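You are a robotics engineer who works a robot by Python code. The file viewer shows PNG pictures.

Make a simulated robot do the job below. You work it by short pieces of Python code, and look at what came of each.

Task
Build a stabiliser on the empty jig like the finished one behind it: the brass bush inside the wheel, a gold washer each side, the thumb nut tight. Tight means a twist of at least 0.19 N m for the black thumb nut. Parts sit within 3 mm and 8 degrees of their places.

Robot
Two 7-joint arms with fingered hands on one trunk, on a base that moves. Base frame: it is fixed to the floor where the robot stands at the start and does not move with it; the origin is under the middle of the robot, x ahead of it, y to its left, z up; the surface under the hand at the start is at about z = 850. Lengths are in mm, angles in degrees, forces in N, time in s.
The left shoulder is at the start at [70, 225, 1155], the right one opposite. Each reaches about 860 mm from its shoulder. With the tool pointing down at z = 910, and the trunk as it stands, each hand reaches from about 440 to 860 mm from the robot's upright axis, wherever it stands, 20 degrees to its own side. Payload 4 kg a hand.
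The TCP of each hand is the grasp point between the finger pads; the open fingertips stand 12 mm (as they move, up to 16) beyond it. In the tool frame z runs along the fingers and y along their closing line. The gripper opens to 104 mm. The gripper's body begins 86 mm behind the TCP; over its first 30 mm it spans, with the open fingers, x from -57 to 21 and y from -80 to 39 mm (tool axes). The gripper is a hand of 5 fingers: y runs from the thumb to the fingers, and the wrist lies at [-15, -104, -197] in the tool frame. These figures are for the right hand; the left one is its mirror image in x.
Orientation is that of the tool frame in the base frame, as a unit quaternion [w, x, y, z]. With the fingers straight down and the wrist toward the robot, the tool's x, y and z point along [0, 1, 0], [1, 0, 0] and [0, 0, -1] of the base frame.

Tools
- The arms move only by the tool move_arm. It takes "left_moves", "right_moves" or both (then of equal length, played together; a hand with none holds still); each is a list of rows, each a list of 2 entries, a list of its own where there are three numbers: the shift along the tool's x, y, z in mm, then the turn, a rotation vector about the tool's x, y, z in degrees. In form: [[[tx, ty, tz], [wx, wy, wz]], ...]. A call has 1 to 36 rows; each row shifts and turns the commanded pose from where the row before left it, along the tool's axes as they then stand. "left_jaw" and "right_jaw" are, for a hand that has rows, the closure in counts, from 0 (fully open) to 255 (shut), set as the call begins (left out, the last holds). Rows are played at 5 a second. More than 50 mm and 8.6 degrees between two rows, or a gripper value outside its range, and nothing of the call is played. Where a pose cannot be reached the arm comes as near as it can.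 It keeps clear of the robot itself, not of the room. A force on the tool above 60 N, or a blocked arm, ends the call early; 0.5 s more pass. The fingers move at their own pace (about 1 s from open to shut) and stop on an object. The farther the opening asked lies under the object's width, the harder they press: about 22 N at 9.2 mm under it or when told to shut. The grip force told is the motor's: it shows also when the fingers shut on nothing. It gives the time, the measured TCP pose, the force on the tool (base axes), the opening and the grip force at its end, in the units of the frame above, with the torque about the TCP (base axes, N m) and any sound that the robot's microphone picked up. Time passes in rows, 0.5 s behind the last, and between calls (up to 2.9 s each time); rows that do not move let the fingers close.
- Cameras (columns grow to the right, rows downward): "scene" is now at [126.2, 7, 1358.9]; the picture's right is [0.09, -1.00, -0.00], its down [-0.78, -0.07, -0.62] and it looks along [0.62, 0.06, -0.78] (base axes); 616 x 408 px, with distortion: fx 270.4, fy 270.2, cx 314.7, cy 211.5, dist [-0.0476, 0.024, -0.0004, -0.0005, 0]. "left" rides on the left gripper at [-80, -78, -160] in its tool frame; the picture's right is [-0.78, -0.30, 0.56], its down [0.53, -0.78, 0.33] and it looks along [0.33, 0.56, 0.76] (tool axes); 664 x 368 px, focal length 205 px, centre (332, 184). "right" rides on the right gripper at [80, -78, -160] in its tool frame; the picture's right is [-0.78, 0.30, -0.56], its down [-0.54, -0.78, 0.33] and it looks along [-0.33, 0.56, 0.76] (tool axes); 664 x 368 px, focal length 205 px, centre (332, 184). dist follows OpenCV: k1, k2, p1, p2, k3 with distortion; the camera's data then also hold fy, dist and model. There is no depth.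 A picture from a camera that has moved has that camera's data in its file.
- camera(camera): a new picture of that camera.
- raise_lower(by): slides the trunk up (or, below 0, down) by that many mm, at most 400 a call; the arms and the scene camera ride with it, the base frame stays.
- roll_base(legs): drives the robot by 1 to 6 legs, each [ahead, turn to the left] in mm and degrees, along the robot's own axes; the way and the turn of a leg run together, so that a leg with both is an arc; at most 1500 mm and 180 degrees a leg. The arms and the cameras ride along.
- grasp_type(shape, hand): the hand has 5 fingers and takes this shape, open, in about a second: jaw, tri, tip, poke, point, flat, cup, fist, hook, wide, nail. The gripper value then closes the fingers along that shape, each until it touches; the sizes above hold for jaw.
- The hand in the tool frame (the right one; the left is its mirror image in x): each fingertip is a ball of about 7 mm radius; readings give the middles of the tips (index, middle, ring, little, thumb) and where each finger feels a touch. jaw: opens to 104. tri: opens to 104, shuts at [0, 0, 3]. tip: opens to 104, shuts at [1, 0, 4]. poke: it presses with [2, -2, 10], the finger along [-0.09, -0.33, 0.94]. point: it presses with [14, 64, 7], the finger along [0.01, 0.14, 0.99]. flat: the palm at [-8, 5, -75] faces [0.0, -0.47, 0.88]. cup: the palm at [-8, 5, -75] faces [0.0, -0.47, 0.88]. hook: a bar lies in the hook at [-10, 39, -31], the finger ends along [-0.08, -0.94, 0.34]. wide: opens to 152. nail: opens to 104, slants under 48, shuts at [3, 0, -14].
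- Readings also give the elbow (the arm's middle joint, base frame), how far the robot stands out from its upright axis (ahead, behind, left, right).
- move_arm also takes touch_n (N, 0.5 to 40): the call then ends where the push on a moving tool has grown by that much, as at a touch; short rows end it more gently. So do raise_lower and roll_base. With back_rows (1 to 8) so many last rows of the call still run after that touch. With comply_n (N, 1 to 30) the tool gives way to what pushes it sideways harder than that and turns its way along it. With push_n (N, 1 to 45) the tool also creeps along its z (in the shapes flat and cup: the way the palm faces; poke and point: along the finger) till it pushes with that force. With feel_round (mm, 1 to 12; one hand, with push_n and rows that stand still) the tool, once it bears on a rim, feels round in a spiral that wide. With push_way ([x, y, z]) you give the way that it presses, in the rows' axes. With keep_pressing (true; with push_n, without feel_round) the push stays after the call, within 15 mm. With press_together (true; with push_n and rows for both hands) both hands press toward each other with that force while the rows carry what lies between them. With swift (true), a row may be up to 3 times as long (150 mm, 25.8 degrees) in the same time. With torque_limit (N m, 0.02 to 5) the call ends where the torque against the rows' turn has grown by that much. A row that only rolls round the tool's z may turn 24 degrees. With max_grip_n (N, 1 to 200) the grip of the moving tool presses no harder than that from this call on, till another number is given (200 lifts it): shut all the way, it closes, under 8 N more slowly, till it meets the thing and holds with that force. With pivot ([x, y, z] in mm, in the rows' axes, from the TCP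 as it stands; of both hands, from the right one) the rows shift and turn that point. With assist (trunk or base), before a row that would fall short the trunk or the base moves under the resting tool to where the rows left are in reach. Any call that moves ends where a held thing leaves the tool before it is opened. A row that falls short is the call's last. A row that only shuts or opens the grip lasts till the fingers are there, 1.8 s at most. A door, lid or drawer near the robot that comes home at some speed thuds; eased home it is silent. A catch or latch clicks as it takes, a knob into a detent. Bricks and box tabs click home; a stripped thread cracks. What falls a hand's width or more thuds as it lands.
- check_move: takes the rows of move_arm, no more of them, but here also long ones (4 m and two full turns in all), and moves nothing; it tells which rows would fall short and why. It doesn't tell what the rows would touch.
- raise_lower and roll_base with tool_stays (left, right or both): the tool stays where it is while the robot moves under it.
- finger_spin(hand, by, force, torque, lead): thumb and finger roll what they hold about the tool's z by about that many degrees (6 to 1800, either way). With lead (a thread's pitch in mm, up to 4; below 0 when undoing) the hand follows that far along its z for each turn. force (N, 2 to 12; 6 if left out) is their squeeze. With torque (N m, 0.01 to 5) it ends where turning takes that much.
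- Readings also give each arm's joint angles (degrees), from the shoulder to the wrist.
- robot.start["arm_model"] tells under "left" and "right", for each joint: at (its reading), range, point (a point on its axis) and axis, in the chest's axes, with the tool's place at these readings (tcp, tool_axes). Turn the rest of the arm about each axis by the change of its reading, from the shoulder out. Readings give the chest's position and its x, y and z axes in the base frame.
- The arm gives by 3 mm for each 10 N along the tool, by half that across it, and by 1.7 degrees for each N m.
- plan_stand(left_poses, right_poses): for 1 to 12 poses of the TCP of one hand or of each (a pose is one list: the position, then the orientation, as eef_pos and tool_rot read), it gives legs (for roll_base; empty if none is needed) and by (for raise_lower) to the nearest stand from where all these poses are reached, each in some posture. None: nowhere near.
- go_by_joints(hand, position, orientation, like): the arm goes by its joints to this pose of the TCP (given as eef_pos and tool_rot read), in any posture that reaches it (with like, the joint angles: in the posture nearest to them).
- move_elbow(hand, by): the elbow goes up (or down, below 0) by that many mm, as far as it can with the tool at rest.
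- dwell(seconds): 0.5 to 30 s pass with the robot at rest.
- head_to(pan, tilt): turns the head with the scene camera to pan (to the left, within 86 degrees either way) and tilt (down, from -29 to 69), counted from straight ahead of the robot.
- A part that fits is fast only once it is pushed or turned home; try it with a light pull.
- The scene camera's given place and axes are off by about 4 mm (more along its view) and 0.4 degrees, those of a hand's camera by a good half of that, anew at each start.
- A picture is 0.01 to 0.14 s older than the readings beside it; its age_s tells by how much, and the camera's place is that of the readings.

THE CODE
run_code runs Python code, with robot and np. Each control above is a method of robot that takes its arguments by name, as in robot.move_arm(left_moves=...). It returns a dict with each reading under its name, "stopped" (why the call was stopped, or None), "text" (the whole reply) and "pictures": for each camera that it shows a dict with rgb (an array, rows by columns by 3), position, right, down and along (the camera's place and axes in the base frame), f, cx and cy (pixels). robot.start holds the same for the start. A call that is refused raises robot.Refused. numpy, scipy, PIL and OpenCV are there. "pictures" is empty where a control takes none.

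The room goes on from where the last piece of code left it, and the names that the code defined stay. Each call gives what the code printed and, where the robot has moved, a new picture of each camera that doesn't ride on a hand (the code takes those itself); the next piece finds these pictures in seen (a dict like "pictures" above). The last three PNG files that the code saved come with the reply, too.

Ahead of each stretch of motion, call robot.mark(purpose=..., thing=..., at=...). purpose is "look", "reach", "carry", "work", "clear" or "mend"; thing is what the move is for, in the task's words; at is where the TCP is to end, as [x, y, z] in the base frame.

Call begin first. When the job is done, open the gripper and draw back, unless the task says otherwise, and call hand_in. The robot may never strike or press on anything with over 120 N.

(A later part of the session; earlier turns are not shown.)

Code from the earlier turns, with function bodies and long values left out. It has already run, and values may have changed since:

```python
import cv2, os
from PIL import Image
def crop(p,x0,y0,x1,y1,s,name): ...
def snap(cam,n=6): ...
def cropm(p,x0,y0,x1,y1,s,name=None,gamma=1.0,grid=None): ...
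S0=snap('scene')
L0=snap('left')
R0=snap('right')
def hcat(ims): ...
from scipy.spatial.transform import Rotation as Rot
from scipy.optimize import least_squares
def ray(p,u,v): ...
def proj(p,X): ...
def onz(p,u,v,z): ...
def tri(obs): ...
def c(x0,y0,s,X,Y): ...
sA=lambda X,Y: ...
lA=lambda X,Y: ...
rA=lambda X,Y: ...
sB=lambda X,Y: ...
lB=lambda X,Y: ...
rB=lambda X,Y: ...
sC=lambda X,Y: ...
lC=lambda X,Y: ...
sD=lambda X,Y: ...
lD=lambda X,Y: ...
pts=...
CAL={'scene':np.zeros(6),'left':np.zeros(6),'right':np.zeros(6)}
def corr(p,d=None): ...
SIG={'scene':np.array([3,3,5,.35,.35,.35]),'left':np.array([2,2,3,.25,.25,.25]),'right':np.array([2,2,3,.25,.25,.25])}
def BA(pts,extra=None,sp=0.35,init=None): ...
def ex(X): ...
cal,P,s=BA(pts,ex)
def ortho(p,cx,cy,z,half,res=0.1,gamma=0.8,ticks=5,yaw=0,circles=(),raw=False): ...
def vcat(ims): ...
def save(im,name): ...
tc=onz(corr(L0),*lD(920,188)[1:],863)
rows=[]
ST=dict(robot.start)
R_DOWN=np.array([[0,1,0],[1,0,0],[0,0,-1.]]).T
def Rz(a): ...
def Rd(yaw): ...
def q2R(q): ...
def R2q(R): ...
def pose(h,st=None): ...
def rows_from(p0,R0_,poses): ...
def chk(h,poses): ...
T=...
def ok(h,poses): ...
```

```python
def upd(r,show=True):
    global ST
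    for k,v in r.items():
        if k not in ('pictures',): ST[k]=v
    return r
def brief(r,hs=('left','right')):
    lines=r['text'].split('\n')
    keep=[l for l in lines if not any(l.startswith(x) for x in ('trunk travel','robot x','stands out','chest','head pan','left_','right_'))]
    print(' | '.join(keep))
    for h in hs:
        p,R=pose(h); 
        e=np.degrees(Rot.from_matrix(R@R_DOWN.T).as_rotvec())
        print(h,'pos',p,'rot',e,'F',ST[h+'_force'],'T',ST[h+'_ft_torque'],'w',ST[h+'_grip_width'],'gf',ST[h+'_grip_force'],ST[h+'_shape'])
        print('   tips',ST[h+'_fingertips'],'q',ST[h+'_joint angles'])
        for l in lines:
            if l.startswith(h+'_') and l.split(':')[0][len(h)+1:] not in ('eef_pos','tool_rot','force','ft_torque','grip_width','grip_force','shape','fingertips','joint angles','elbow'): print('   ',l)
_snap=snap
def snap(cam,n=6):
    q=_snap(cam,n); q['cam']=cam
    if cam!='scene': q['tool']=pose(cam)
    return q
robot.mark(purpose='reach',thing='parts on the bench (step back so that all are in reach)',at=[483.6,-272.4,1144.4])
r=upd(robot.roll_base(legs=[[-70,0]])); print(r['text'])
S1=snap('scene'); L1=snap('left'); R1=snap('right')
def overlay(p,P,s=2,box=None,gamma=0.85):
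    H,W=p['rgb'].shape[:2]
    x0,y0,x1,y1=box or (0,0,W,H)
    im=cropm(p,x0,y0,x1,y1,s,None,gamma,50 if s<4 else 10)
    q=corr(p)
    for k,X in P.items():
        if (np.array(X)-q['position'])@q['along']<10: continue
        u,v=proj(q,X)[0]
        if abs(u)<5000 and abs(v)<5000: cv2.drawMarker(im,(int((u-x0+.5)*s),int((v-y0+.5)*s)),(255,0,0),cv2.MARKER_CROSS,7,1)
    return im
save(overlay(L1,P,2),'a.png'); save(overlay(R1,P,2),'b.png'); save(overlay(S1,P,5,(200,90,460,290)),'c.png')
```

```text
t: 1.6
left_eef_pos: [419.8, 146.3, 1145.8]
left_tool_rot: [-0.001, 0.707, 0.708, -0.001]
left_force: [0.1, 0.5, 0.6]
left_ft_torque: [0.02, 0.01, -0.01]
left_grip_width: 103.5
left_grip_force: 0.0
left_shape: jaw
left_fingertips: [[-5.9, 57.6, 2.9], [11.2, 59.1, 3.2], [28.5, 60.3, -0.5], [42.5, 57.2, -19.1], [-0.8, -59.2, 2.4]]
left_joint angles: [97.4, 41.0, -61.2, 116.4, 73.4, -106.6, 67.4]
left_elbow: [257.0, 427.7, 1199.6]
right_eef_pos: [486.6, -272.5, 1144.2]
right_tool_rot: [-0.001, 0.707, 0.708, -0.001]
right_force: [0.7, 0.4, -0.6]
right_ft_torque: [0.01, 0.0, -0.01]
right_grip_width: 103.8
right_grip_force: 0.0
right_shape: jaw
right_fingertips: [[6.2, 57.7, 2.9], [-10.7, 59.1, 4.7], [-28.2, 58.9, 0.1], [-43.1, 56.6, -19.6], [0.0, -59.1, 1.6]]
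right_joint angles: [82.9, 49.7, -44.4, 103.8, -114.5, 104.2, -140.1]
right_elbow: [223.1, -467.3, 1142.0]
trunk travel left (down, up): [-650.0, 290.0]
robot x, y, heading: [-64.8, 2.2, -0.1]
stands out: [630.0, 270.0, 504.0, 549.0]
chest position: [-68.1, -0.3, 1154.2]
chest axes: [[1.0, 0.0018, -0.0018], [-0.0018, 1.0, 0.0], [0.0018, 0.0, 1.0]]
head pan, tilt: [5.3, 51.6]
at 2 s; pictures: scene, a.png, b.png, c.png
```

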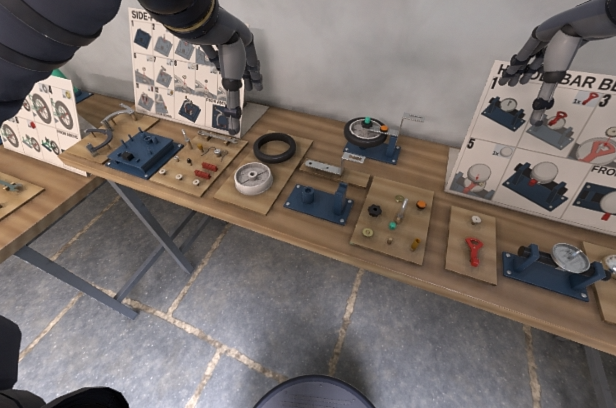

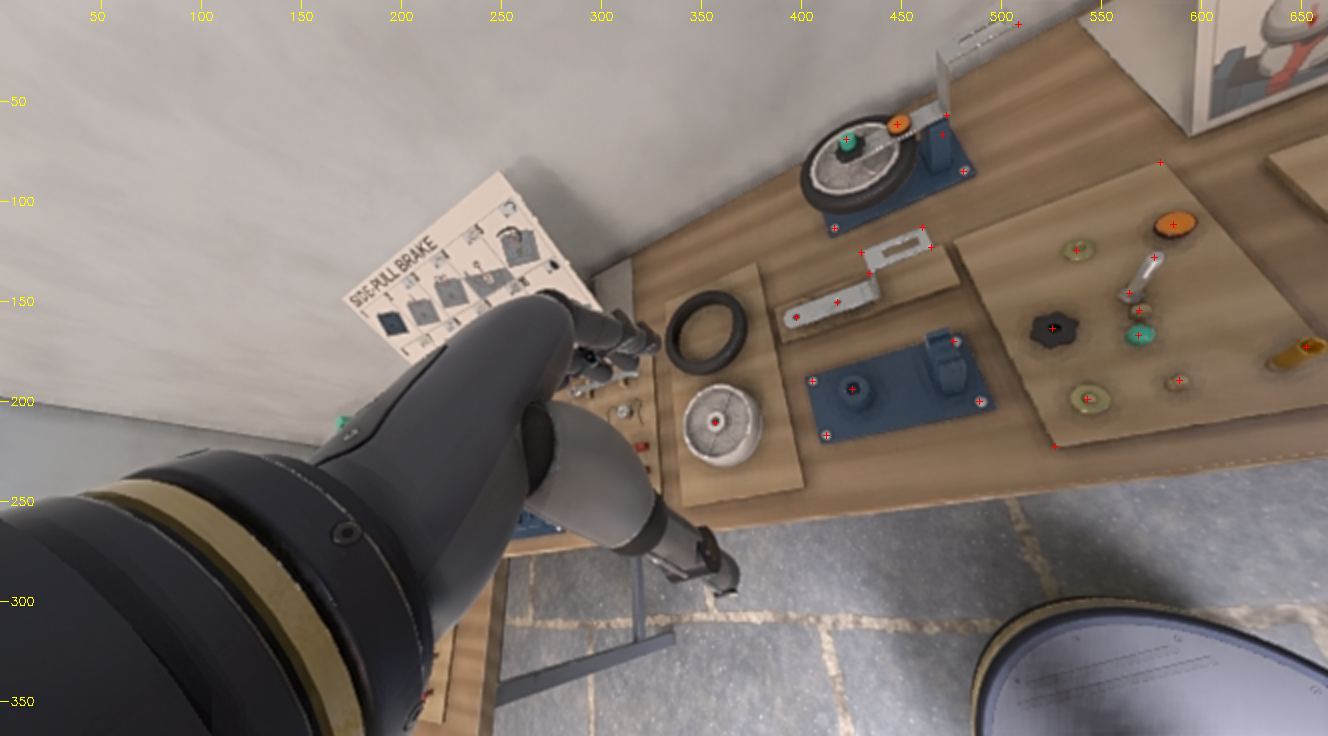

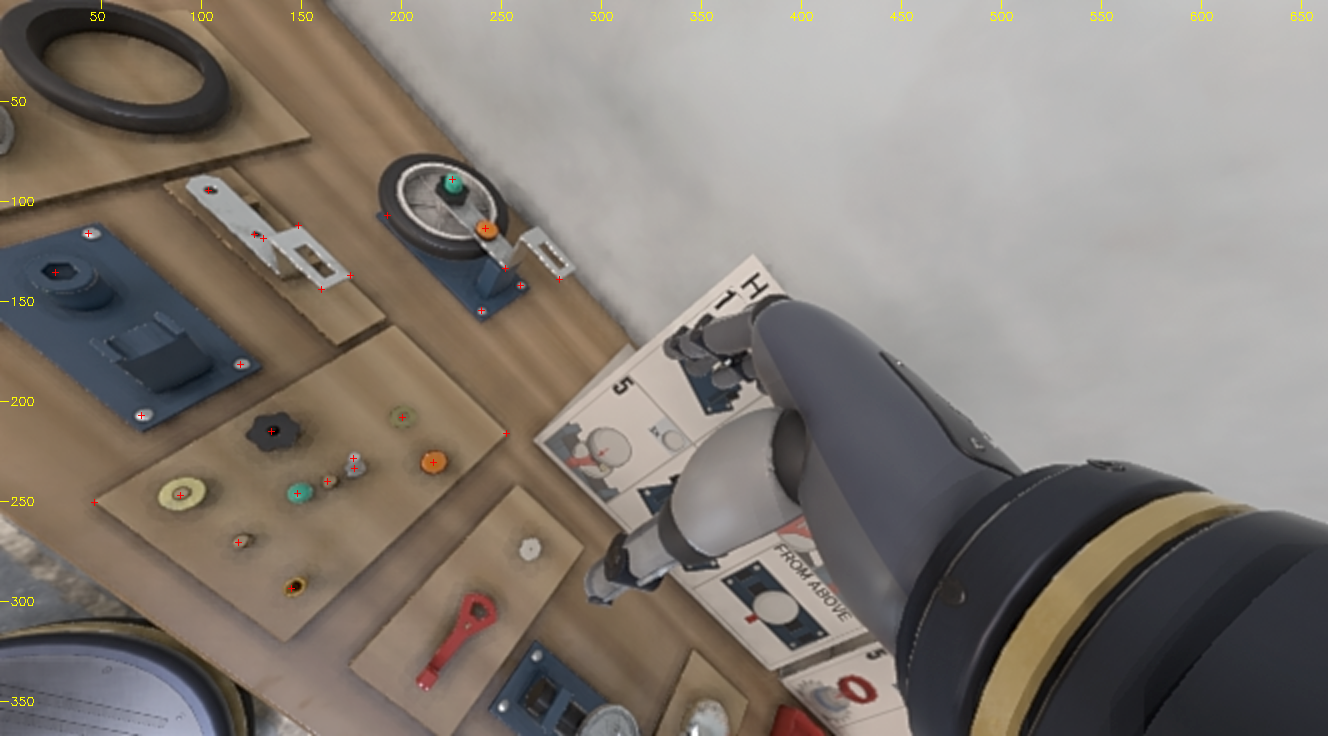

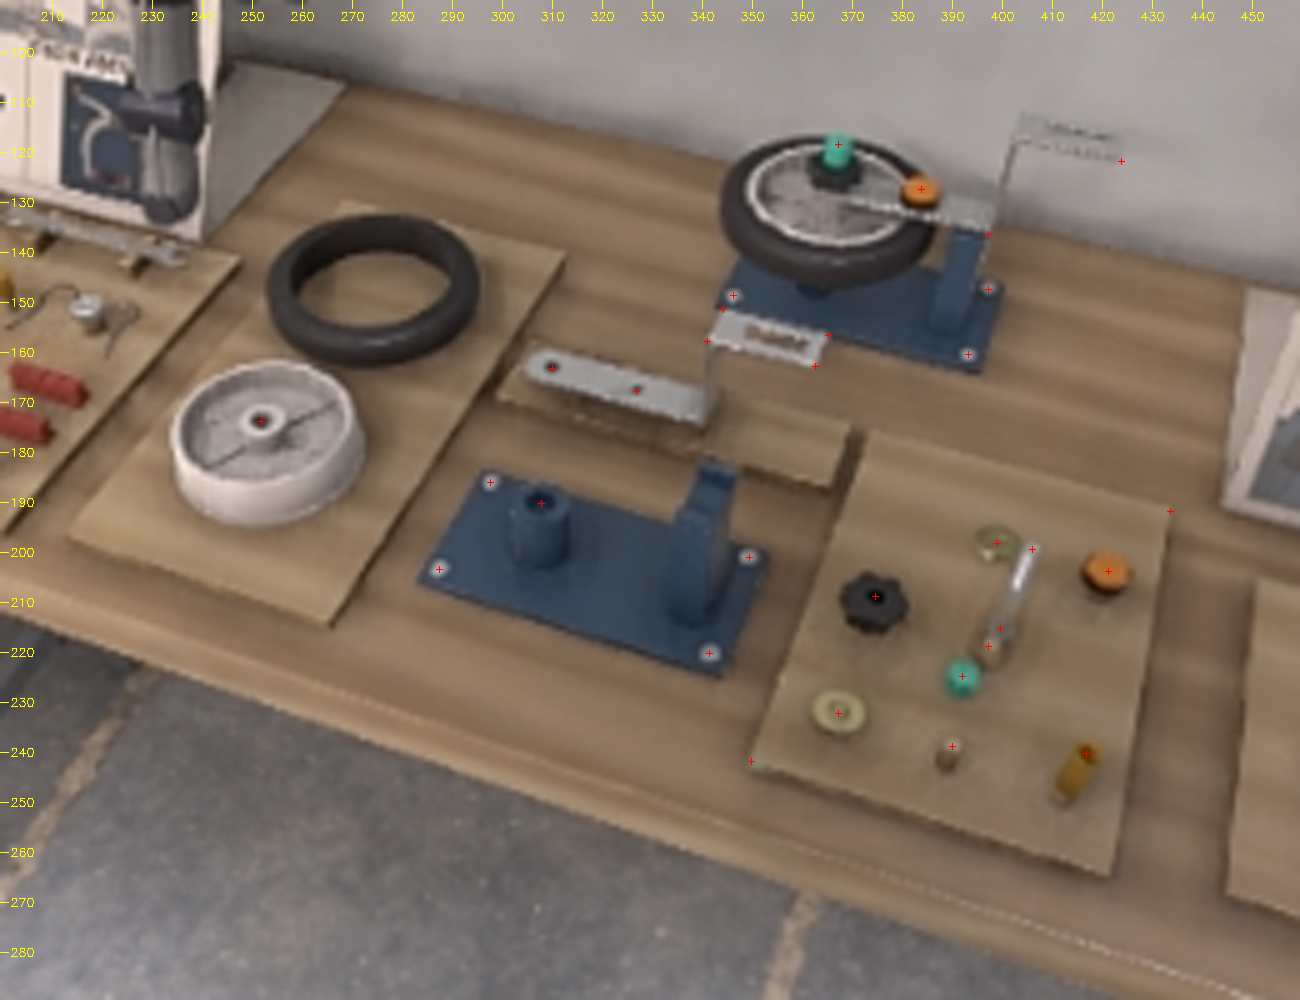

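```python
np.set_printoptions(precision=2)
for q in (L0,L1,R0,R1,S0,S1): print(q['cam'],q['position'],np.array(q['along'])*100,np.array(q['right'])*100)
np.set_printoptions(precision=1)
print('left poster foot',onz(corr(S1),240,138,850),'back',onz(corr(S1),269,106,850),'top',tri([(corr(L1),249.5,85.5),(corr(L0),252.5,101)]))
print('right poster foot',onz(corr(S1),444,191,850),'top',tri([(corr(R1),376.5,127),(corr(S1),495,60)]))
def torus_pts(cx,cy,z0,h,ri,ro,n=90,m=16,pw=2.5):
    t=np.linspace(0,2*np.pi,n,endpoint=False); s=np.linspace(-np.pi/2,np.pi/2,m)
    r=ri+(ro-ri)*np.abs(np.cos(s))**(2/pw); z=z0+h/2+h/2*np.sign(s)*np.abs(np.sin(s))**(2/pw)
    return np.stack([cx+np.outer(np.cos(t),r),cy+np.outer(np.sin(t),r),np.outer(np.ones(n),z)],-1).reshape(-1,3)
def circ(cx,cy,z,r,n=60):
    t=np.linspace(0,2*np.pi,n,endpoint=False); return np.stack([cx+r*np.cos(t),cy+r*np.sin(t),np.full(n,z)],-1)
def draw(p,curves,box=None,s=6,gamma=0.7,margin=8,grid=10,size=None):
    q=corr(p); H,W=p['rgb'].shape[:2]
    uvs=[proj(q,cv) for cv in curves]
    if box is None:
        a=np.vstack(uvs); box=(max(0,int(a[:,0].min()-margin)),max(0,int(a[:,1].min()-margin)),min(W,int(a[:,0].max()+margin)),min(H,int(a[:,1].max()+margin)))
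    x0,y0,x1,y1=box
    if size: s=max(1,int(size/max(x1-x0,y1-y0)))
    im=cropm(p,x0,y0,x1,y1,s,None,gamma,grid)
    cols=[(255,0,0),(0,255,0),(0,255,255),(255,0,255),(255,255,0),(80,80,255)]
    for i,uv in enumerate(uvs):
        for u,v in uv: cv2.circle(im,(int((u-x0+.5)*s),int((v-y0+.5)*s)),1,cols[i%6],-1)
    return im
def hull_curve(p,X):
    uv=proj(corr(p),X).astype(np.float32); idx=cv2.convexHull(uv,returnPoints=False)[:,0]; return X[idx]
tc=(669.5,184.5)
ims=[]
for p_ in (S1,L0,L1,R1):
    X=torus_pts(*tc,853,22,45,60)
    ims.append(draw(p_,[hull_curve(p_,X),circ(*tc,853,45),circ(*tc,875,45)],size=640))
save(vcat([hcat(ims[:2]),hcat(ims[2:])]),'a.png')
ims=[]; mc=(716.3,-67.8)
for p_ in (S1,L1,R0,R1):
    X=torus_pts(*mc,890.5,22,45,60)
    ims.append(draw(p_,[hull_curve(p_,X),circ(*mc,914.5,45)],size=560))
save(vcat([hcat(ims[:2]),hcat(ims[2:])]),'b.png')
ims=[]; wc=(542.5,216.9)
for p_ in (S0,S1,L0,L1):
    ims.append(draw(p_,[circ(*wc,853,45,30),circ(*wc,879.5,45,30)],size=560))
save(vcat([hcat(ims[:2]),hcat(ims[2:])]),'c.png')
```

```text
left [ 410.8   65.4 1305.8] [ 55.52  33.44 -76.15] [-29.46 -77.72 -55.6 ]
left [ 342.9   65.3 1307.3] [ 55.34  33.51 -76.24] [-29.55 -77.7  -55.59]
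right [ 475.7 -191.9 1304.5] [ 55.61 -33.47 -76.07] [ 29.64 -77.53  55.78]
right [ 409.6 -191.7 1303.4] [ 55.48 -33.38 -76.21] [ 29.77 -77.57  55.65]
scene [ 126.2    7.  1358.9] [ 61.84   5.69 -78.38] [  9.16 -99.58  -0.01]
scene [  59.5    7.2 1358.7] [ 61.71   5.8  -78.48] [  9.34 -99.56  -0.02]
left poster foot [723.9 304.9 850. ] back [911.8 253.8 850. ] top (array([ 863.2,  261.6, 1114.1]), [[0.5, -0.1], [-0.4, 0.1]])
right poster foot [ 558.7 -273.9  850. ] top (array([ 704.3, -317.3, 1111. ]), [[-0.1, -0.3], [0.3, 0.2]])
at 2 s; pictures: a.png, b.png, c.png
```

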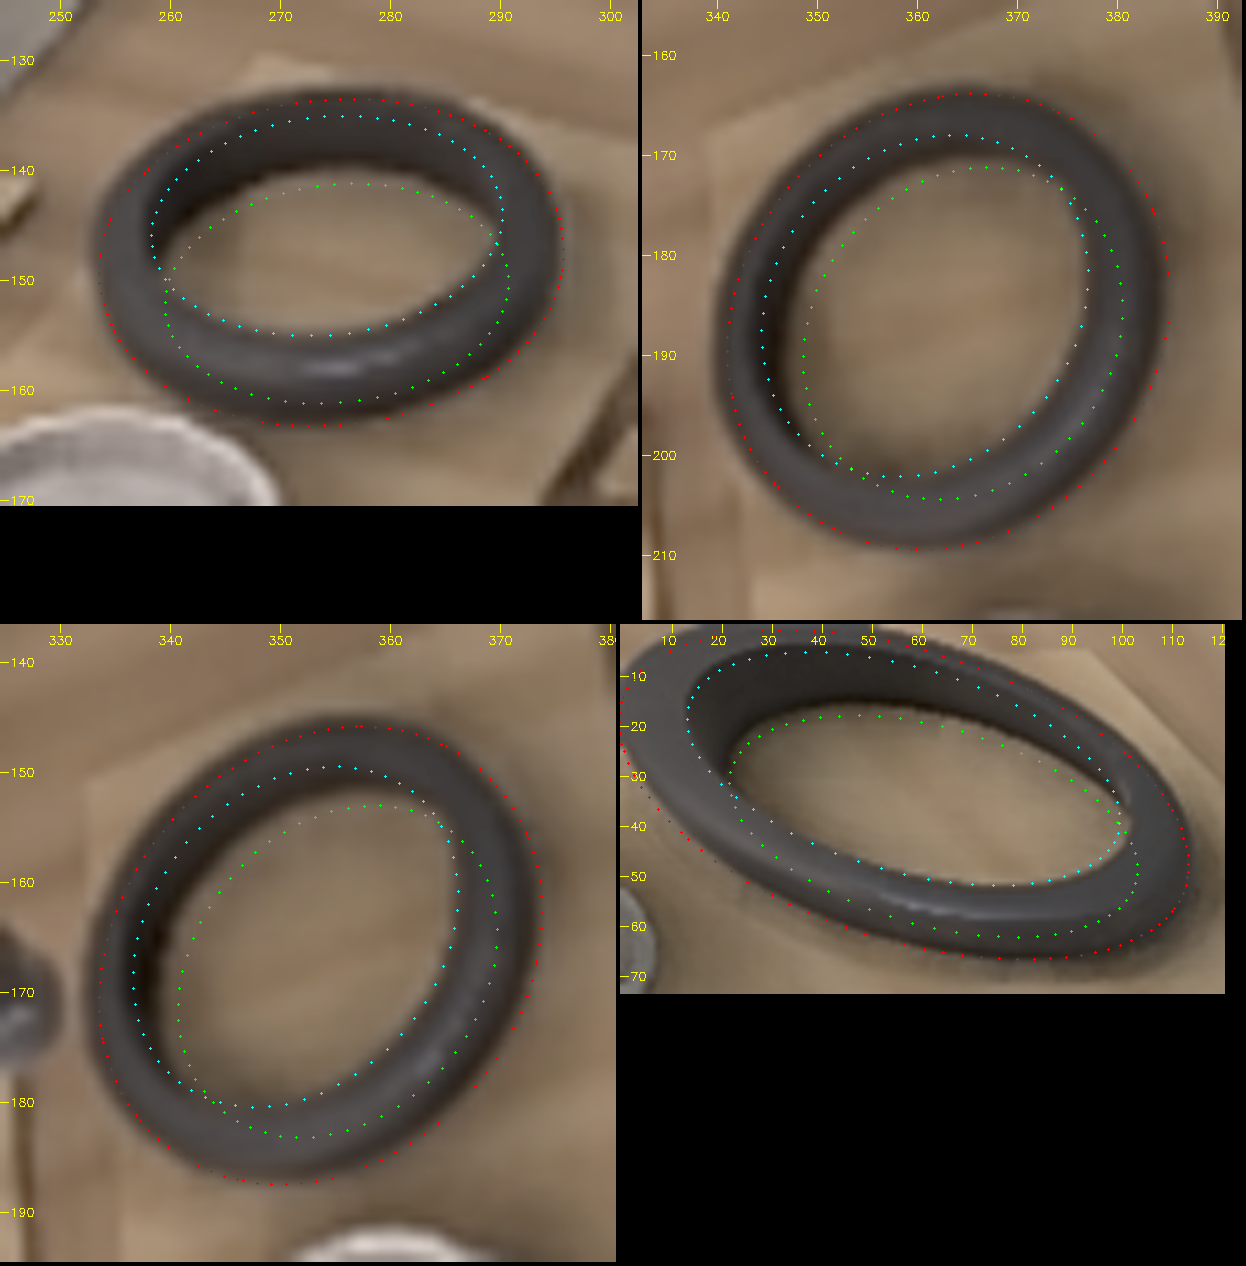

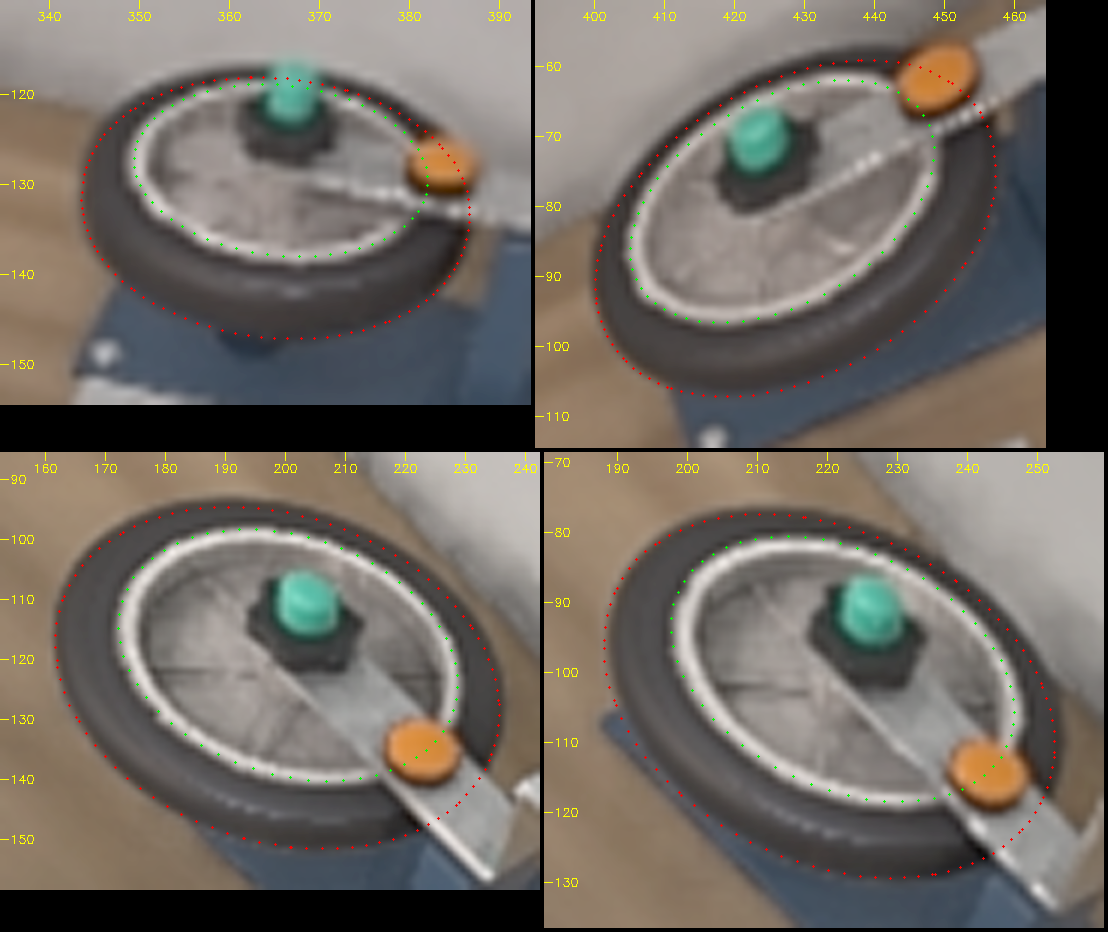

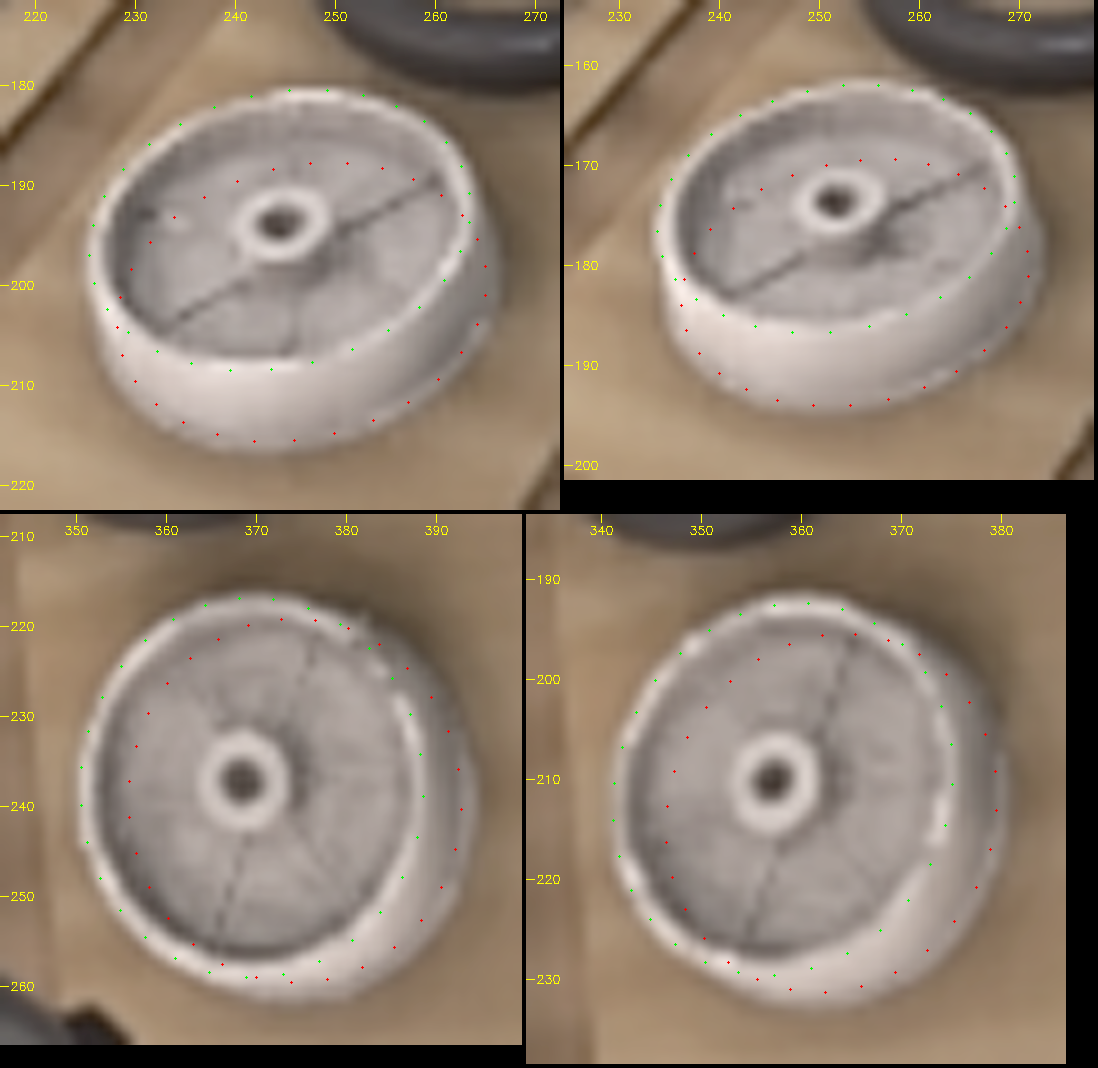

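```python
from scipy.spatial.transform import Slerp
CMD={}
def resync(h): CMD[h]=pose(h)
CMD['left']=(np.array([419.9,145.7,1146.5]),pose('left')[1]); CMD['right']=(np.array([486.6,-272.2,1143.9]),pose('right')[1])
def plan(start,wps,v=40,w=7.5,blend=40,n=None,ease=True):
    # smooth path through way points (pos,R); corners rounded
    ps=[np.array(start[0],float)]+[np.array(p,float) for p,R in wps]; Rs=[start[1]]+[R for p,R in wps]
    L=[0]
    for i in range(1,len(ps)):
        ang=np.degrees(Rot.from_matrix(Rs[i-1].T@Rs[i]).magnitude())
        L.append(L[-1]+max(np.linalg.norm(ps[i]-ps[i-1]),ang*v/w,1e-3))
    L=np.array(L); ps=np.array(ps); sl=Slerp(L,Rot.from_matrix(Rs))
    def at(s):
        b=min(blend,s,L[-1]-s) if len(wps)>1 else 0
        ss=np.clip(np.linspace(s-b,s+b,15),0,L[-1])
        return np.stack([np.interp(ss,L,ps[:,k]) for k in range(3)],-1).mean(0), sl(ss).mean().as_matrix()
    if n is None: n=max(1,int(np.ceil(L[-1]/v*(1.35 if ease else 1)-1e-6)))
    t=np.arange(1,n+1)/n
    if ease and n>2:
        a=0.26; f=np.where(t<a,t*t/(2*a),np.where(t>1-a,1-a-(1-t)**2/(2*a),t-a/2))/(1-a)
    else: f=t
    return [at(min(s,L[-1])) for s in f*L[-1]]
def move(left=None,right=None,v=40,w=7.5,blend=40,ease=True,hold=0,quiet=False,check=True,**kw):
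    W={h:x for h,x in (('left',left),('right',right)) if x is not None}
    n=max(len(plan(CMD[h],W[h],v,w,blend,None,ease)) for h in W)
    args={}; paths={}
    for h in W:
        paths[h]=plan(CMD[h],W[h],v,w,blend,n,ease)
        args[h+'_moves']=rows_from(*CMD[h],paths[h])+[[[0,0,0],[0,0,0]]]*hold
    if check:
        t=robot.check_move(**args)['text']
        if not t.startswith('every row'): raise Exception(t)
    r=upd(robot.move_arm(**args,**kw))
    for h in W:
        if r['stopped'] or 'push_n' in kw or 'comply_n' in kw: resync(h)
        else: CMD[h]=paths[h][-1]
    if not quiet:
        print('stopped:',r['stopped']); brief(r,list(W))
        for h in W: print('   meas-cmd',pose(h)[0]-CMD[h][0])
    return r
def still(h,n=1,**kw):
    r=upd(robot.move_arm(**{h+'_moves':[[[0,0,0],[0,0,0]]]*n},**kw))
    if r['stopped'] or 'push_n' in kw or 'comply_n' in kw: resync(h)
    print('stopped:',r['stopped']); brief(r,[h]); return r
robot.mark(purpose='reach',thing='tyre',at=[671,187,853])
r=upd(robot.grasp_type(shape='wide',hand='left')); brief(r,['left'])
YL=-40
move(left=[((660,185,1010),Rd(YL)),((668,190,905),Rd(YL))],left_jaw=20)
L2=snap('left'); S2=snap('scene')
save(overlay(L2,P,2),'a.png')
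```

```text
t: 2.5
left pos [ 419.1  145.8 1146.7] rot [0.  0.  0.1] F [-0.1, 0.4, 0.2] T [0.0, 0.02, 0.02] w 149.4 gf 0.0 wide
   tips [[-6.2, 80.5, -13.5], [11.3, 80.2, -11.1], [27.9, 82.1, -15.6], [44.9, 74.8, -35.1], [0.3, -83.0, -15.0]] q [97.4, 41.0, -61.2, 116.4, 73.4, -106.6, 67.3]
stopped: None
t: 5.5 | left joints allow a turn about the tool's z of: [20.0, -110.0]
left pos [666.6 189.4 907.6] rot [  0.1  -0.1 -40.2] F [0.4, -0.9, 0.3] T [0.0, 0.0, -0.02] w 140.0 gf 0.0 wide
   tips [[-6.9, 75.8, -9.0], [10.8, 77.9, -8.9], [27.5, 77.9, -12.1], [44.0, 73.3, -33.8], [-0.5, -78.1, -9.3]] q [74.5, 25.4, -63.4, 48.7, 80.8, -60.5, -24.5]
   meas-cmd [-1.4 -0.6  2.6]
at 6 s; pictures: scene, a.png
```

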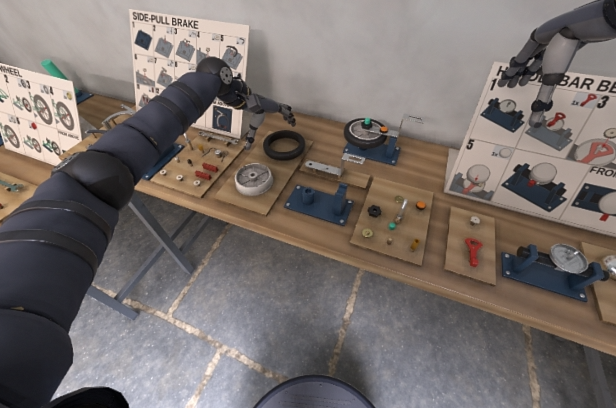

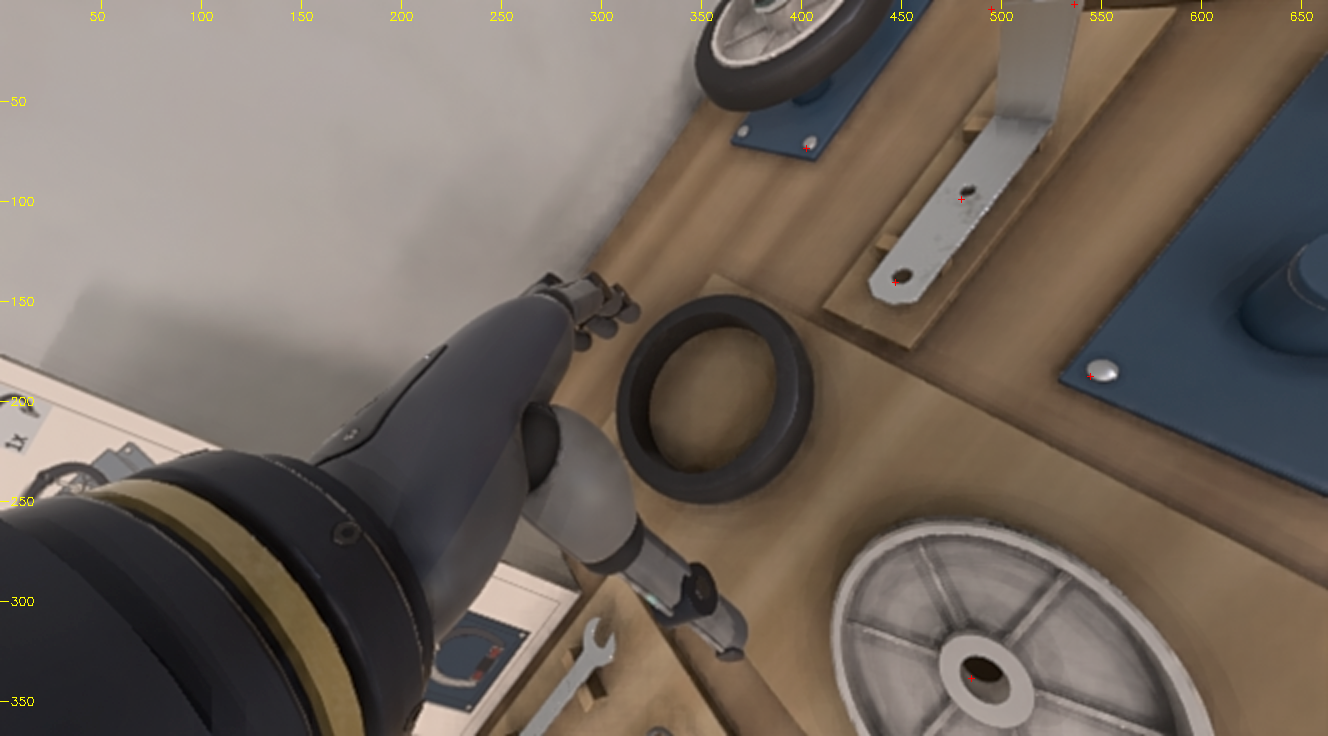

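```python
L2b=snap('left'); S2=snap('scene')
np.set_printoptions(precision=2)
print(L2['position'],L2['along']*100,L2['age_s']); print(L2b['position'],L2b['along']*100,L2b['age_s'])
r=robot.camera(camera='left'); print(r.keys()); print(r['text'])
print(np.abs(L2['rgb'].astype(int)-L2b['rgb']).mean())
np.set_printoptions(precision=1)
save(overlay(L2b,P,5,(380,40,664,250)),'a.png')
save(overlay(L2b,P,5,(400,240,664,368)),'b.png')
```

```text
[ 555.2  178.6 1066. ] [ 64.32 -10.35 -75.88] 0.025
[ 555.2  178.6 1066. ] [ 64.32 -10.35 -75.88] 0.025
dict_keys(['stopped', 'text', 'taken', 'pictures'])
taken
2.2017131024096384
at 6 s; pictures: a.png, b.png
```

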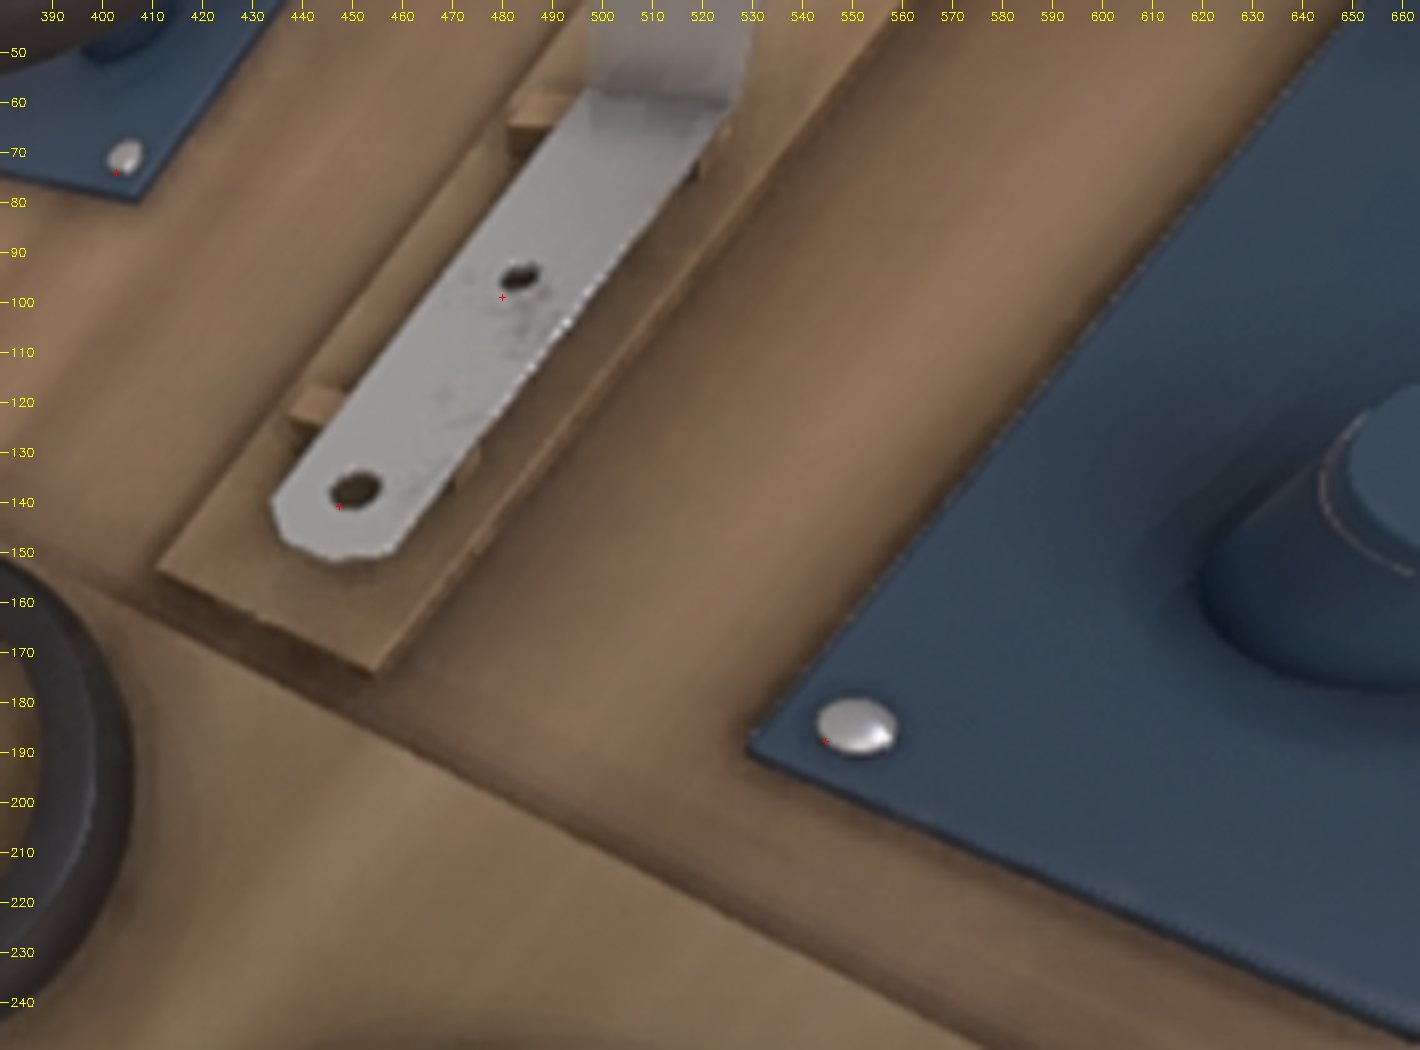

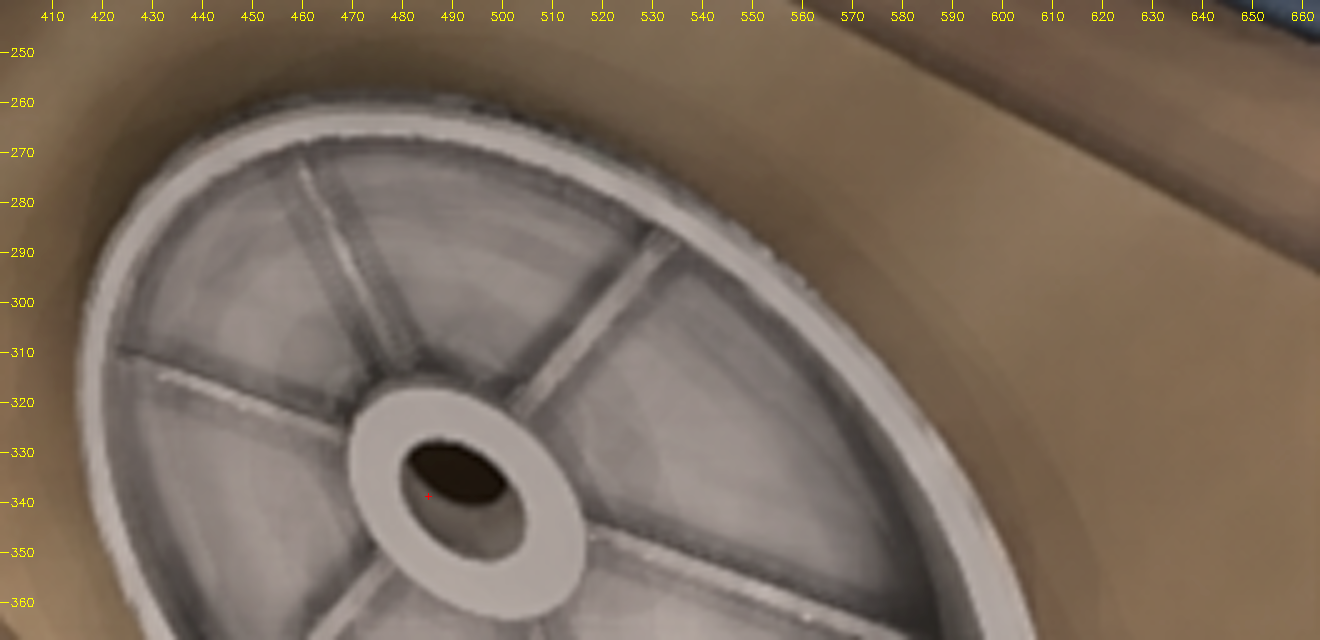

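```python
def corr(p,d=None,dv=None):
    d=CAL[p['cam']] if d is None else d
    dv=p.get('dv',np.zeros(6)) if dv is None else dv
    M=np.array([p['right'],p['down'],p['along']]).T
    U,_,Vt=np.linalg.svd(M); M=U@Vt
    M2=Rot.from_rotvec(np.radians(dv[3:])).as_matrix()@M@Rot.from_rotvec(np.radians(d[3:])).as_matrix()
    q=dict(p); q['position']=np.array(p['position'])+M@d[:3]+dv[:3]; q['right'],q['down'],q['along']=M2.T
    return q
SV=np.array([.7,.7,.7,.08,.08,.08])
def BA(pts,extra=None,sp=0.35,init=None):
    keys=list(pts); cams=['scene','left','right']
    views=[]; 
    for k in keys:
        for p,u,v in pts[k]:
            if not any(p is w for w in views): views.append(p)
    vi={id(p):i for i,p in enumerate(views)}; nv=len(views)
    obs=[[(j,u,v) for j,k in enumerate(keys) for p,u,v in pts[k] if p is w] for w in views]
    obs=[np.array(o) for o in obs]
    x0=np.concatenate([CAL[k] for k in cams]+[w.get('dv',np.zeros(6)) for w in views]+[(init[k] if init and k in init else tri([(corr(p),u,v) for p,u,v in pts[k]])[0]) for k in keys])
    def un(x): return {k:x[6*i:6*i+6] for i,k in enumerate(cams)},x[18:18+6*nv].reshape(nv,6),x[18+6*nv:].reshape(-1,3)
    def f(x):
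        cal,dv,X=un(x)
        r=[cal[k]/SIG[k] for k in cams]+[(dv/SV).ravel()]
        for i,w in enumerate(views):
            e=((proj(corr(w,cal[w['cam']],dv[i]),X[obs[i][:,0].astype(int)])-obs[i][:,1:])/sp).ravel()
            r.append(np.sign(e)*np.sqrt(2*(np.sqrt(1+e*e)-1))*1.0)
        if extra: r.append(np.array(extra(dict(zip(keys,X)))))
        return np.concatenate(r)
    s=least_squares(f,x0,max_nfev=30)
    cal,dv,X=un(s.x); CAL.update(cal)
    for i,w in enumerate(views): w['dv']=dv[i]
    return dict(zip(keys,X)),s,views
def match(p,ref,k,half=7,search=6,res=0.2):
    # planar patch of landmark k in ref view found again in view p
    X=P[k]; uv=[o for o in pts[k] if o[0] is ref][0][1:]
    Xr=onz(corr(ref),*uv,X[2])
    H,W=p['rgb'].shape[:2]; q=corr(p)
    if (X-q['position'])@q['along']<20: return None
    u,v=proj(q,X)[0]
    if not(8<u<W-8 and 8<v<H-8): return None
    a=cv2.GaussianBlur(ortho(ref,*Xr,half,res,raw=True),(0,0),2); b=cv2.GaussianBlur(ortho(p,*X,half+search,res,raw=True),(0,0),2)
    m=cv2.matchTemplate(b,a,cv2.TM_CCOEFF_NORMED); _,mx,_,(j,i)=cv2.minMaxLoc(m)
    c0=(m.shape[0]-1)/2; Y=X+np.array([-(i-c0)*res,-(j-c0)*res,0])
    return mx,proj(q,Y)[0],Y-X
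HALF={'washer1':12,'washer2':12,'nut':8,'refl':10,'jig s1':7,'jig s2':7,'jig s3':7,'jig s4':7,'socket':10,'br hole1':8,'br hole2':7,'hub':11,'m refl':9,'m s2':7,'m s4':7,'m s3':7}
def add_auto(p,ref,keys=None,thr=0.85):
    for k in keys or HALF:
        if not any(o[0] is ref for o in pts[k]) or any(o[0] is p for o in pts[k]): continue
        m=match(p,ref,k,HALF[k])
        if m and m[0]>thr and np.abs(m[2]).max()<5.7: pts[k].append((p,*m[1])); print(k,round(m[0],2),m[2],end='; ')
    print()
add_auto(S1,S0); add_auto(L1,L0); add_auto(R1,R0); add_auto(R1,L0)
L2=L2b
a5=lambda X,Y:(L2,)+c(380,40,5,X,Y); b5=lambda X,Y:(L2,)+c(400,240,5,X,Y)
pts['m s2'].append(a5(125,157)); pts['br hole2'].append(a5(519,277)); pts['br hole1'].append(a5(356,490)); pts['jig s1'].append(a5(857,726)); pts['hub'].append(b5(463,499))
def report(views,keys=None):
    np.set_printoptions(precision=2)
    print(CAL); 
    for w in views: print(w['cam'],w['dv'])
    np.set_printoptions(precision=1)
    for k in keys or P: print(k,P[k],[round(float(np.linalg.norm(proj(corr(p),P[k])[0]-[u,v])),1) for p,u,v in pts[k]])
P,s,views=BA(pts,ex,init=P); print(s.cost); report(views)
```

```text
washer1 0.91 [ 1.8 -0.4  0. ]; nut 0.97 [ 0.6 -0.2  0. ]; refl 0.97 [0.8 0.  0. ]; jig s1 0.97 [0.  0.2 0. ]; jig s2 0.98 [1.  0.2 0. ]; jig s3 0.99 [0.4 0.4 0. ]; jig s4 0.97 [ 0.2 -0.2  0. ]; socket 0.94 [1.  0.6 0. ]; br hole1 0.99 [1.  0.4 0. ]; br hole2 0.99 [1.4 0.2 0. ]; hub 0.98 [0.8 0.4 0. ]; m refl 0.94 [0.4 0.4 0. ]; m s2 0.98 [-0.8  0.2  0. ]; m s4 0.99 [0. 0. 0.]; m s3 0.96 [1. 0. 0.]; 
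nut 0.96 [-0.6 -1.   0. ]; refl 0.95 [-0.2 -1.6  0. ]; jig s1 0.98 [ 1. -1.  0.]; jig s2 0.99 [ 0.2 -0.4  0. ]; jig s4 0.98 [-0.4 -0.8  0. ]; socket 0.95 [ 0.2 -0.8  0. ]; br hole1 0.99 [ 1.2 -0.6  0. ]; br hole2 0.95 [ 0.8 -0.2  0. ]; hub 0.98 [ 1.  -0.2  0. ]; m refl 0.95 [ 0.4 -1.2  0. ]; m s2 0.99 [ 0.6 -1.   0. ]; m s4 0.98 [-0.2 -1.   0. ]; 
washer1 0.96 [ 1.  -0.4  0. ]; nut 0.94 [ 1.2 -0.4  0. ]; refl 0.9 [ 0.4 -0.2  0. ]; jig s3 0.99 [ 1.  -0.6  0. ]; jig s4 0.98 [ 1.2 -0.4  0. ]; br hole1 0.97 [ 0.8 -1.   0. ]; br hole2 0.98 [ 0.8 -1.2  0. ]; m refl 0.96 [-0.2 -1.2  0. ]; m s4 0.98 [ 0.2 -0.4  0. ]; m s3 0.98 [ 0.2 -0.6  0. ]; 
jig s1 0.94 [ 1.4 -1.6  0. ]; socket 0.92 [ 1.4 -1.   0. ]; 
22.980039157306404
{'scene': array([-0.16, -1.04,  5.67,  0.08, -0.28, -0.12]), 'left': array([-0.25,  1.13, -0.71, -0.32,  0.2 ,  0.04]), 'right': array([ 0.13,  0.45, -1.46,  0.07,  0.06,  0.2 ])}
scene [ 0.07 -0.02  0.06  0.    0.    0.02]
left [-0.38 -0.22  0.49 -0.02  0.04 -0.02]
right [ 0.1  -0.03 -0.36 -0.   -0.01 -0.06]
scene [ 0.05  0.04 -0.12  0.01 -0.01 -0.  ]
right [-0.18  0.01  0.41  0.01 -0.01  0.04]
left [ 0.19  0.13 -0.47  0.01  0.    0.04]
left [ 0.17  0.08 -0.03  0.   -0.01 -0.01]
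washer1 [400.7 -71.7 870.5] [0.1, 0.2, 0.1, 0.4, 0.1]
washer2 [ 515.3 -153.1  860. ] [0.3, 0.1, 0.1]
nut [458.4 -88.  881.2] [0.1, 0.0, 0.1, 0.1, 0.3, 0.2]
refl [ 488.6 -198.   875.8] [0.2, 0.1, 0.1, 0.1, 0.2, 0.1]
cap [ 427.3 -127.6  868. ] [0.1, 0.2, 0.1]
bolttop [ 459.4 -148.4  919.3] [0.3, 0.3, 0.2]
bolthead [ 459.4 -148.3  864. ] [0.1, 0.1, 0.1]
peg1 [ 386.7 -119.3  872.4] [0.2, 0.2, 0.0]
peg2 [ 442.4 -139.5  871.6] [0.1, 0.0, 0.1]
bushtop [ 373.1 -167.   894.9] [0.1, 0.1]
board c1 [ 548.  -243.1  857.7] [0.2, 0.1]
board c2 [380.8 -35.7 857.7] [0.3, 0.1]
jig s1 [534.   98.9 857.9] [0.1, 0.1, 0.2, 0.3, 0.3, 0.1]
jig s2 [474.5 115.9 857.9] [0.1, 0.1, 0.1, 0.1]
jig s3 [496.4 -32.2 857.9] [0.1, 0.0, 0.1, 0.0]
jig s4 [436.7 -15.4 858. ] [0.1, 0.2, 0.3, 0.2, 0.1, 0.1]
socket [492.6  67.7 889.9] [0.1, 0.1, 0.2, 0.1, 0.1]
br hole1 [608.2  75.7 871.3] [0.0, 0.1, 0.1, 0.1, 0.2, 0.1, 0.0]
br hole2 [595.1  29.8 871.1] [0.1, 0.1, 0.3, 0.1, 0.3, 0.2, 0.2]
br top c [581.3 -62.  927. ] [0.4, 0.2]
br top c2 [558.4 -55.8 926.9] [0.2, 0.1]
br top c3 [571.6  -4.1 926.8] [0.9, 0.3]
br top c4 [596.4 -11.1 926.9] [0.0, 0.0]
hub [540.  214.3 884.6] [0.2, 0.1, 0.2, 0.2, 0.1]
m cap [712.  -66.9 949. ] [0.3, 0.4, 0.4]
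m refl [ 699.5 -113.4  932.4] [0.2, 0.1, 0.1, 0.0, 0.0, 0.2]
m s2 [694.8 -19.7 857.9] [0.1, 0.1, 0.2, 0.1, 0.1]
m s4 [ 656.7 -150.7  857.9] [0.2, 0.1, 0.1, 0.2, 0.1, 0.1]
m s3 [ 716.2 -167.5  858. ] [0.1, 0.1, 0.1, 0.1]
m br corner [ 679.4 -149.6  921.4] [0.9, 0.3, 0.3]
m br top [ 663.2 -199.   979.6] [0.5, 0.1, 0.3]
at 6 s; pictures: none, as the robot has not moved
```

```python
from scipy.ndimage import map_coordinates, gaussian_filter
def edges(p,X,rng=3.0,pol=0,chan=None,minstr=3,closed=True):
    # X: ordered 3D curve; returns matched edge pixels and normals. pol=+1: brighter outward, -1: darker outward
    q=corr(p); uv=proj(q,X); H,W=p['rgb'].shape[:2]
    t=np.gradient(uv,axis=0); n=np.stack([t[:,1],-t[:,0]],-1); n/=np.linalg.norm(n,axis=1)[:,None]+1e-9
    cen=uv.mean(0) if closed is True else proj(q,closed)[0]
    n*=np.sign(((uv-cen)*n).sum(1))[:,None]
    rgb=p['rgb'].astype(float); g=rgb.mean(2) if chan is None else rgb@np.array(chan,float)
    g=gaussian_filter(g,0.5)
    s=np.arange(-rng,rng+.01,0.1); S=uv[:,None,:]+s[None,:,None]*n[:,None,:]
    prof=map_coordinates(g,[S[...,1],S[...,0]],order=3,mode='nearest'); d=np.gradient(prof,0.1,axis=1)
    d=np.abs(d) if pol==0 else d*pol
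    k=d.argmax(1); st=d.max(1); good=(st>minstr)&(k>0)&(k<len(s)-1)&(uv[:,0]>3)&(uv[:,0]<W-3)&(uv[:,1]>3)&(uv[:,1]<H-3)
    return uv+s[k][:,None]*n,n,good
def arc(cx,cy,z,r,a0,a1,n=40):
    t=np.radians(np.linspace(a0,a1,n)); return np.stack([cx+r*np.cos(t),cy+r*np.sin(t),np.full(n,z)],-1)
def az(p,c_):
    d=np.array(c_[:2])-corr(p)['position'][:2]; return np.degrees(np.arctan2(d[1],d[0]))
def sil(p,cx,cy,z0,h,ri,ro,pw=2.5,n=72):
    # outer silhouette of the tyre seen from p
    X=torus_pts(cx,cy,z0,h,ri,ro,n,60,pw).reshape(n,60,3); o=corr(p)['position']
    t=np.linspace(0,2*np.pi,n,endpoint=False); er=np.stack([np.cos(t),np.sin(t)],-1)
    d=X-o; val=(d[...,:2]*er[:,None,:]).sum(-1)/(-d[...,2])
    return X[np.arange(n),val.argmax(1)]
def efit(model,x0,rngs=(3,2,1.5),prior=None,show=True):
    x=np.array(x0,float)
    for rng in rngs:
        E=[edges(m[0],m[1],rng,*m[2:]) for m in model(x)]
        def f(x):
            r=[(((proj(corr(m[0]),m[1])-e)*n).sum(1))[g] for m,(e,n,g) in zip(model(x),E)]
            if prior: r.append(np.array(prior(x)))
            return np.concatenate(r)
        s=least_squares(f,x,loss='soft_l1',f_scale=0.3,diff_step=None,x_scale=1.0); x=s.x
    if show: print('fit',np.round(x,2).tolist(),'rms',round(float(np.sqrt(np.mean(s.fun**2))),2),'n',[int(g.sum()) for e,n,g in E])
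    return x
def tyre_model(views):
    def m(x):
        cx,cy,z0,h,ri,ro=x; out=[]
        for p in views:
            a=az(p,(cx,cy))
            out.append((p,sil(p,cx,cy,z0,h,ri,ro),1))
            out.append((p,arc(cx,cy,z0,ri,a-60,a+60),-1,None,3,np.array([cx,cy,z0])))
            out.append((p,arc(cx,cy,z0+h,ri,a+120,a+240),-1,None,3,np.array([cx,cy,z0+h])))
        return out
    return m
xt=efit(tyre_model([L0,L1,L2,S1,R1]),[667,183,858,22,45.5,60])
xt2=efit(tyre_model([L2]),xt,prior=lambda x:[(x[2]-xt[2])*3])
def wheel_model(x):
    cx,cy,zt,r1,r2,r3=x; C=np.array([cx,cy,zt])
    return [(L2,circ(cx,cy,zt,r1),1),(L2,circ(cx,cy,zt,r2),-1),(L2,circ(cx,cy,zt,r3),1)]
xw=efit(wheel_model,[540,214.3,884.6,6,11.5,40.5],prior=lambda x:[(x[2]-884.6)*3])
save(hcat([draw(L2,[m[1] for m in tyre_model([L2])(xt)],size=700),draw(L2,[m[1] for m in wheel_model(xw)]+[circ(*xw[:3],44.5),circ(xw[0],xw[1],860.5,47)],size=700)]),'a.png')
```

```text
fit [667.43, 184.29, 857.8, 24.11, 47.42, 60.88] rms 0.26 n [72, 40, 35, 72, 40, 35, 12, 6, 2, 68, 40, 40, 46, 40, 36]
fit [670.92, 185.27, 857.8, 12.32, 46.89, 63.11] rms 0.66 n [12, 7, 4]
fit [540.2, 214.35, 884.6, 6.09, 11.48, 41.38] rms 0.2 n [60, 60, 35]
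at 6 s; pictures: a.png
```

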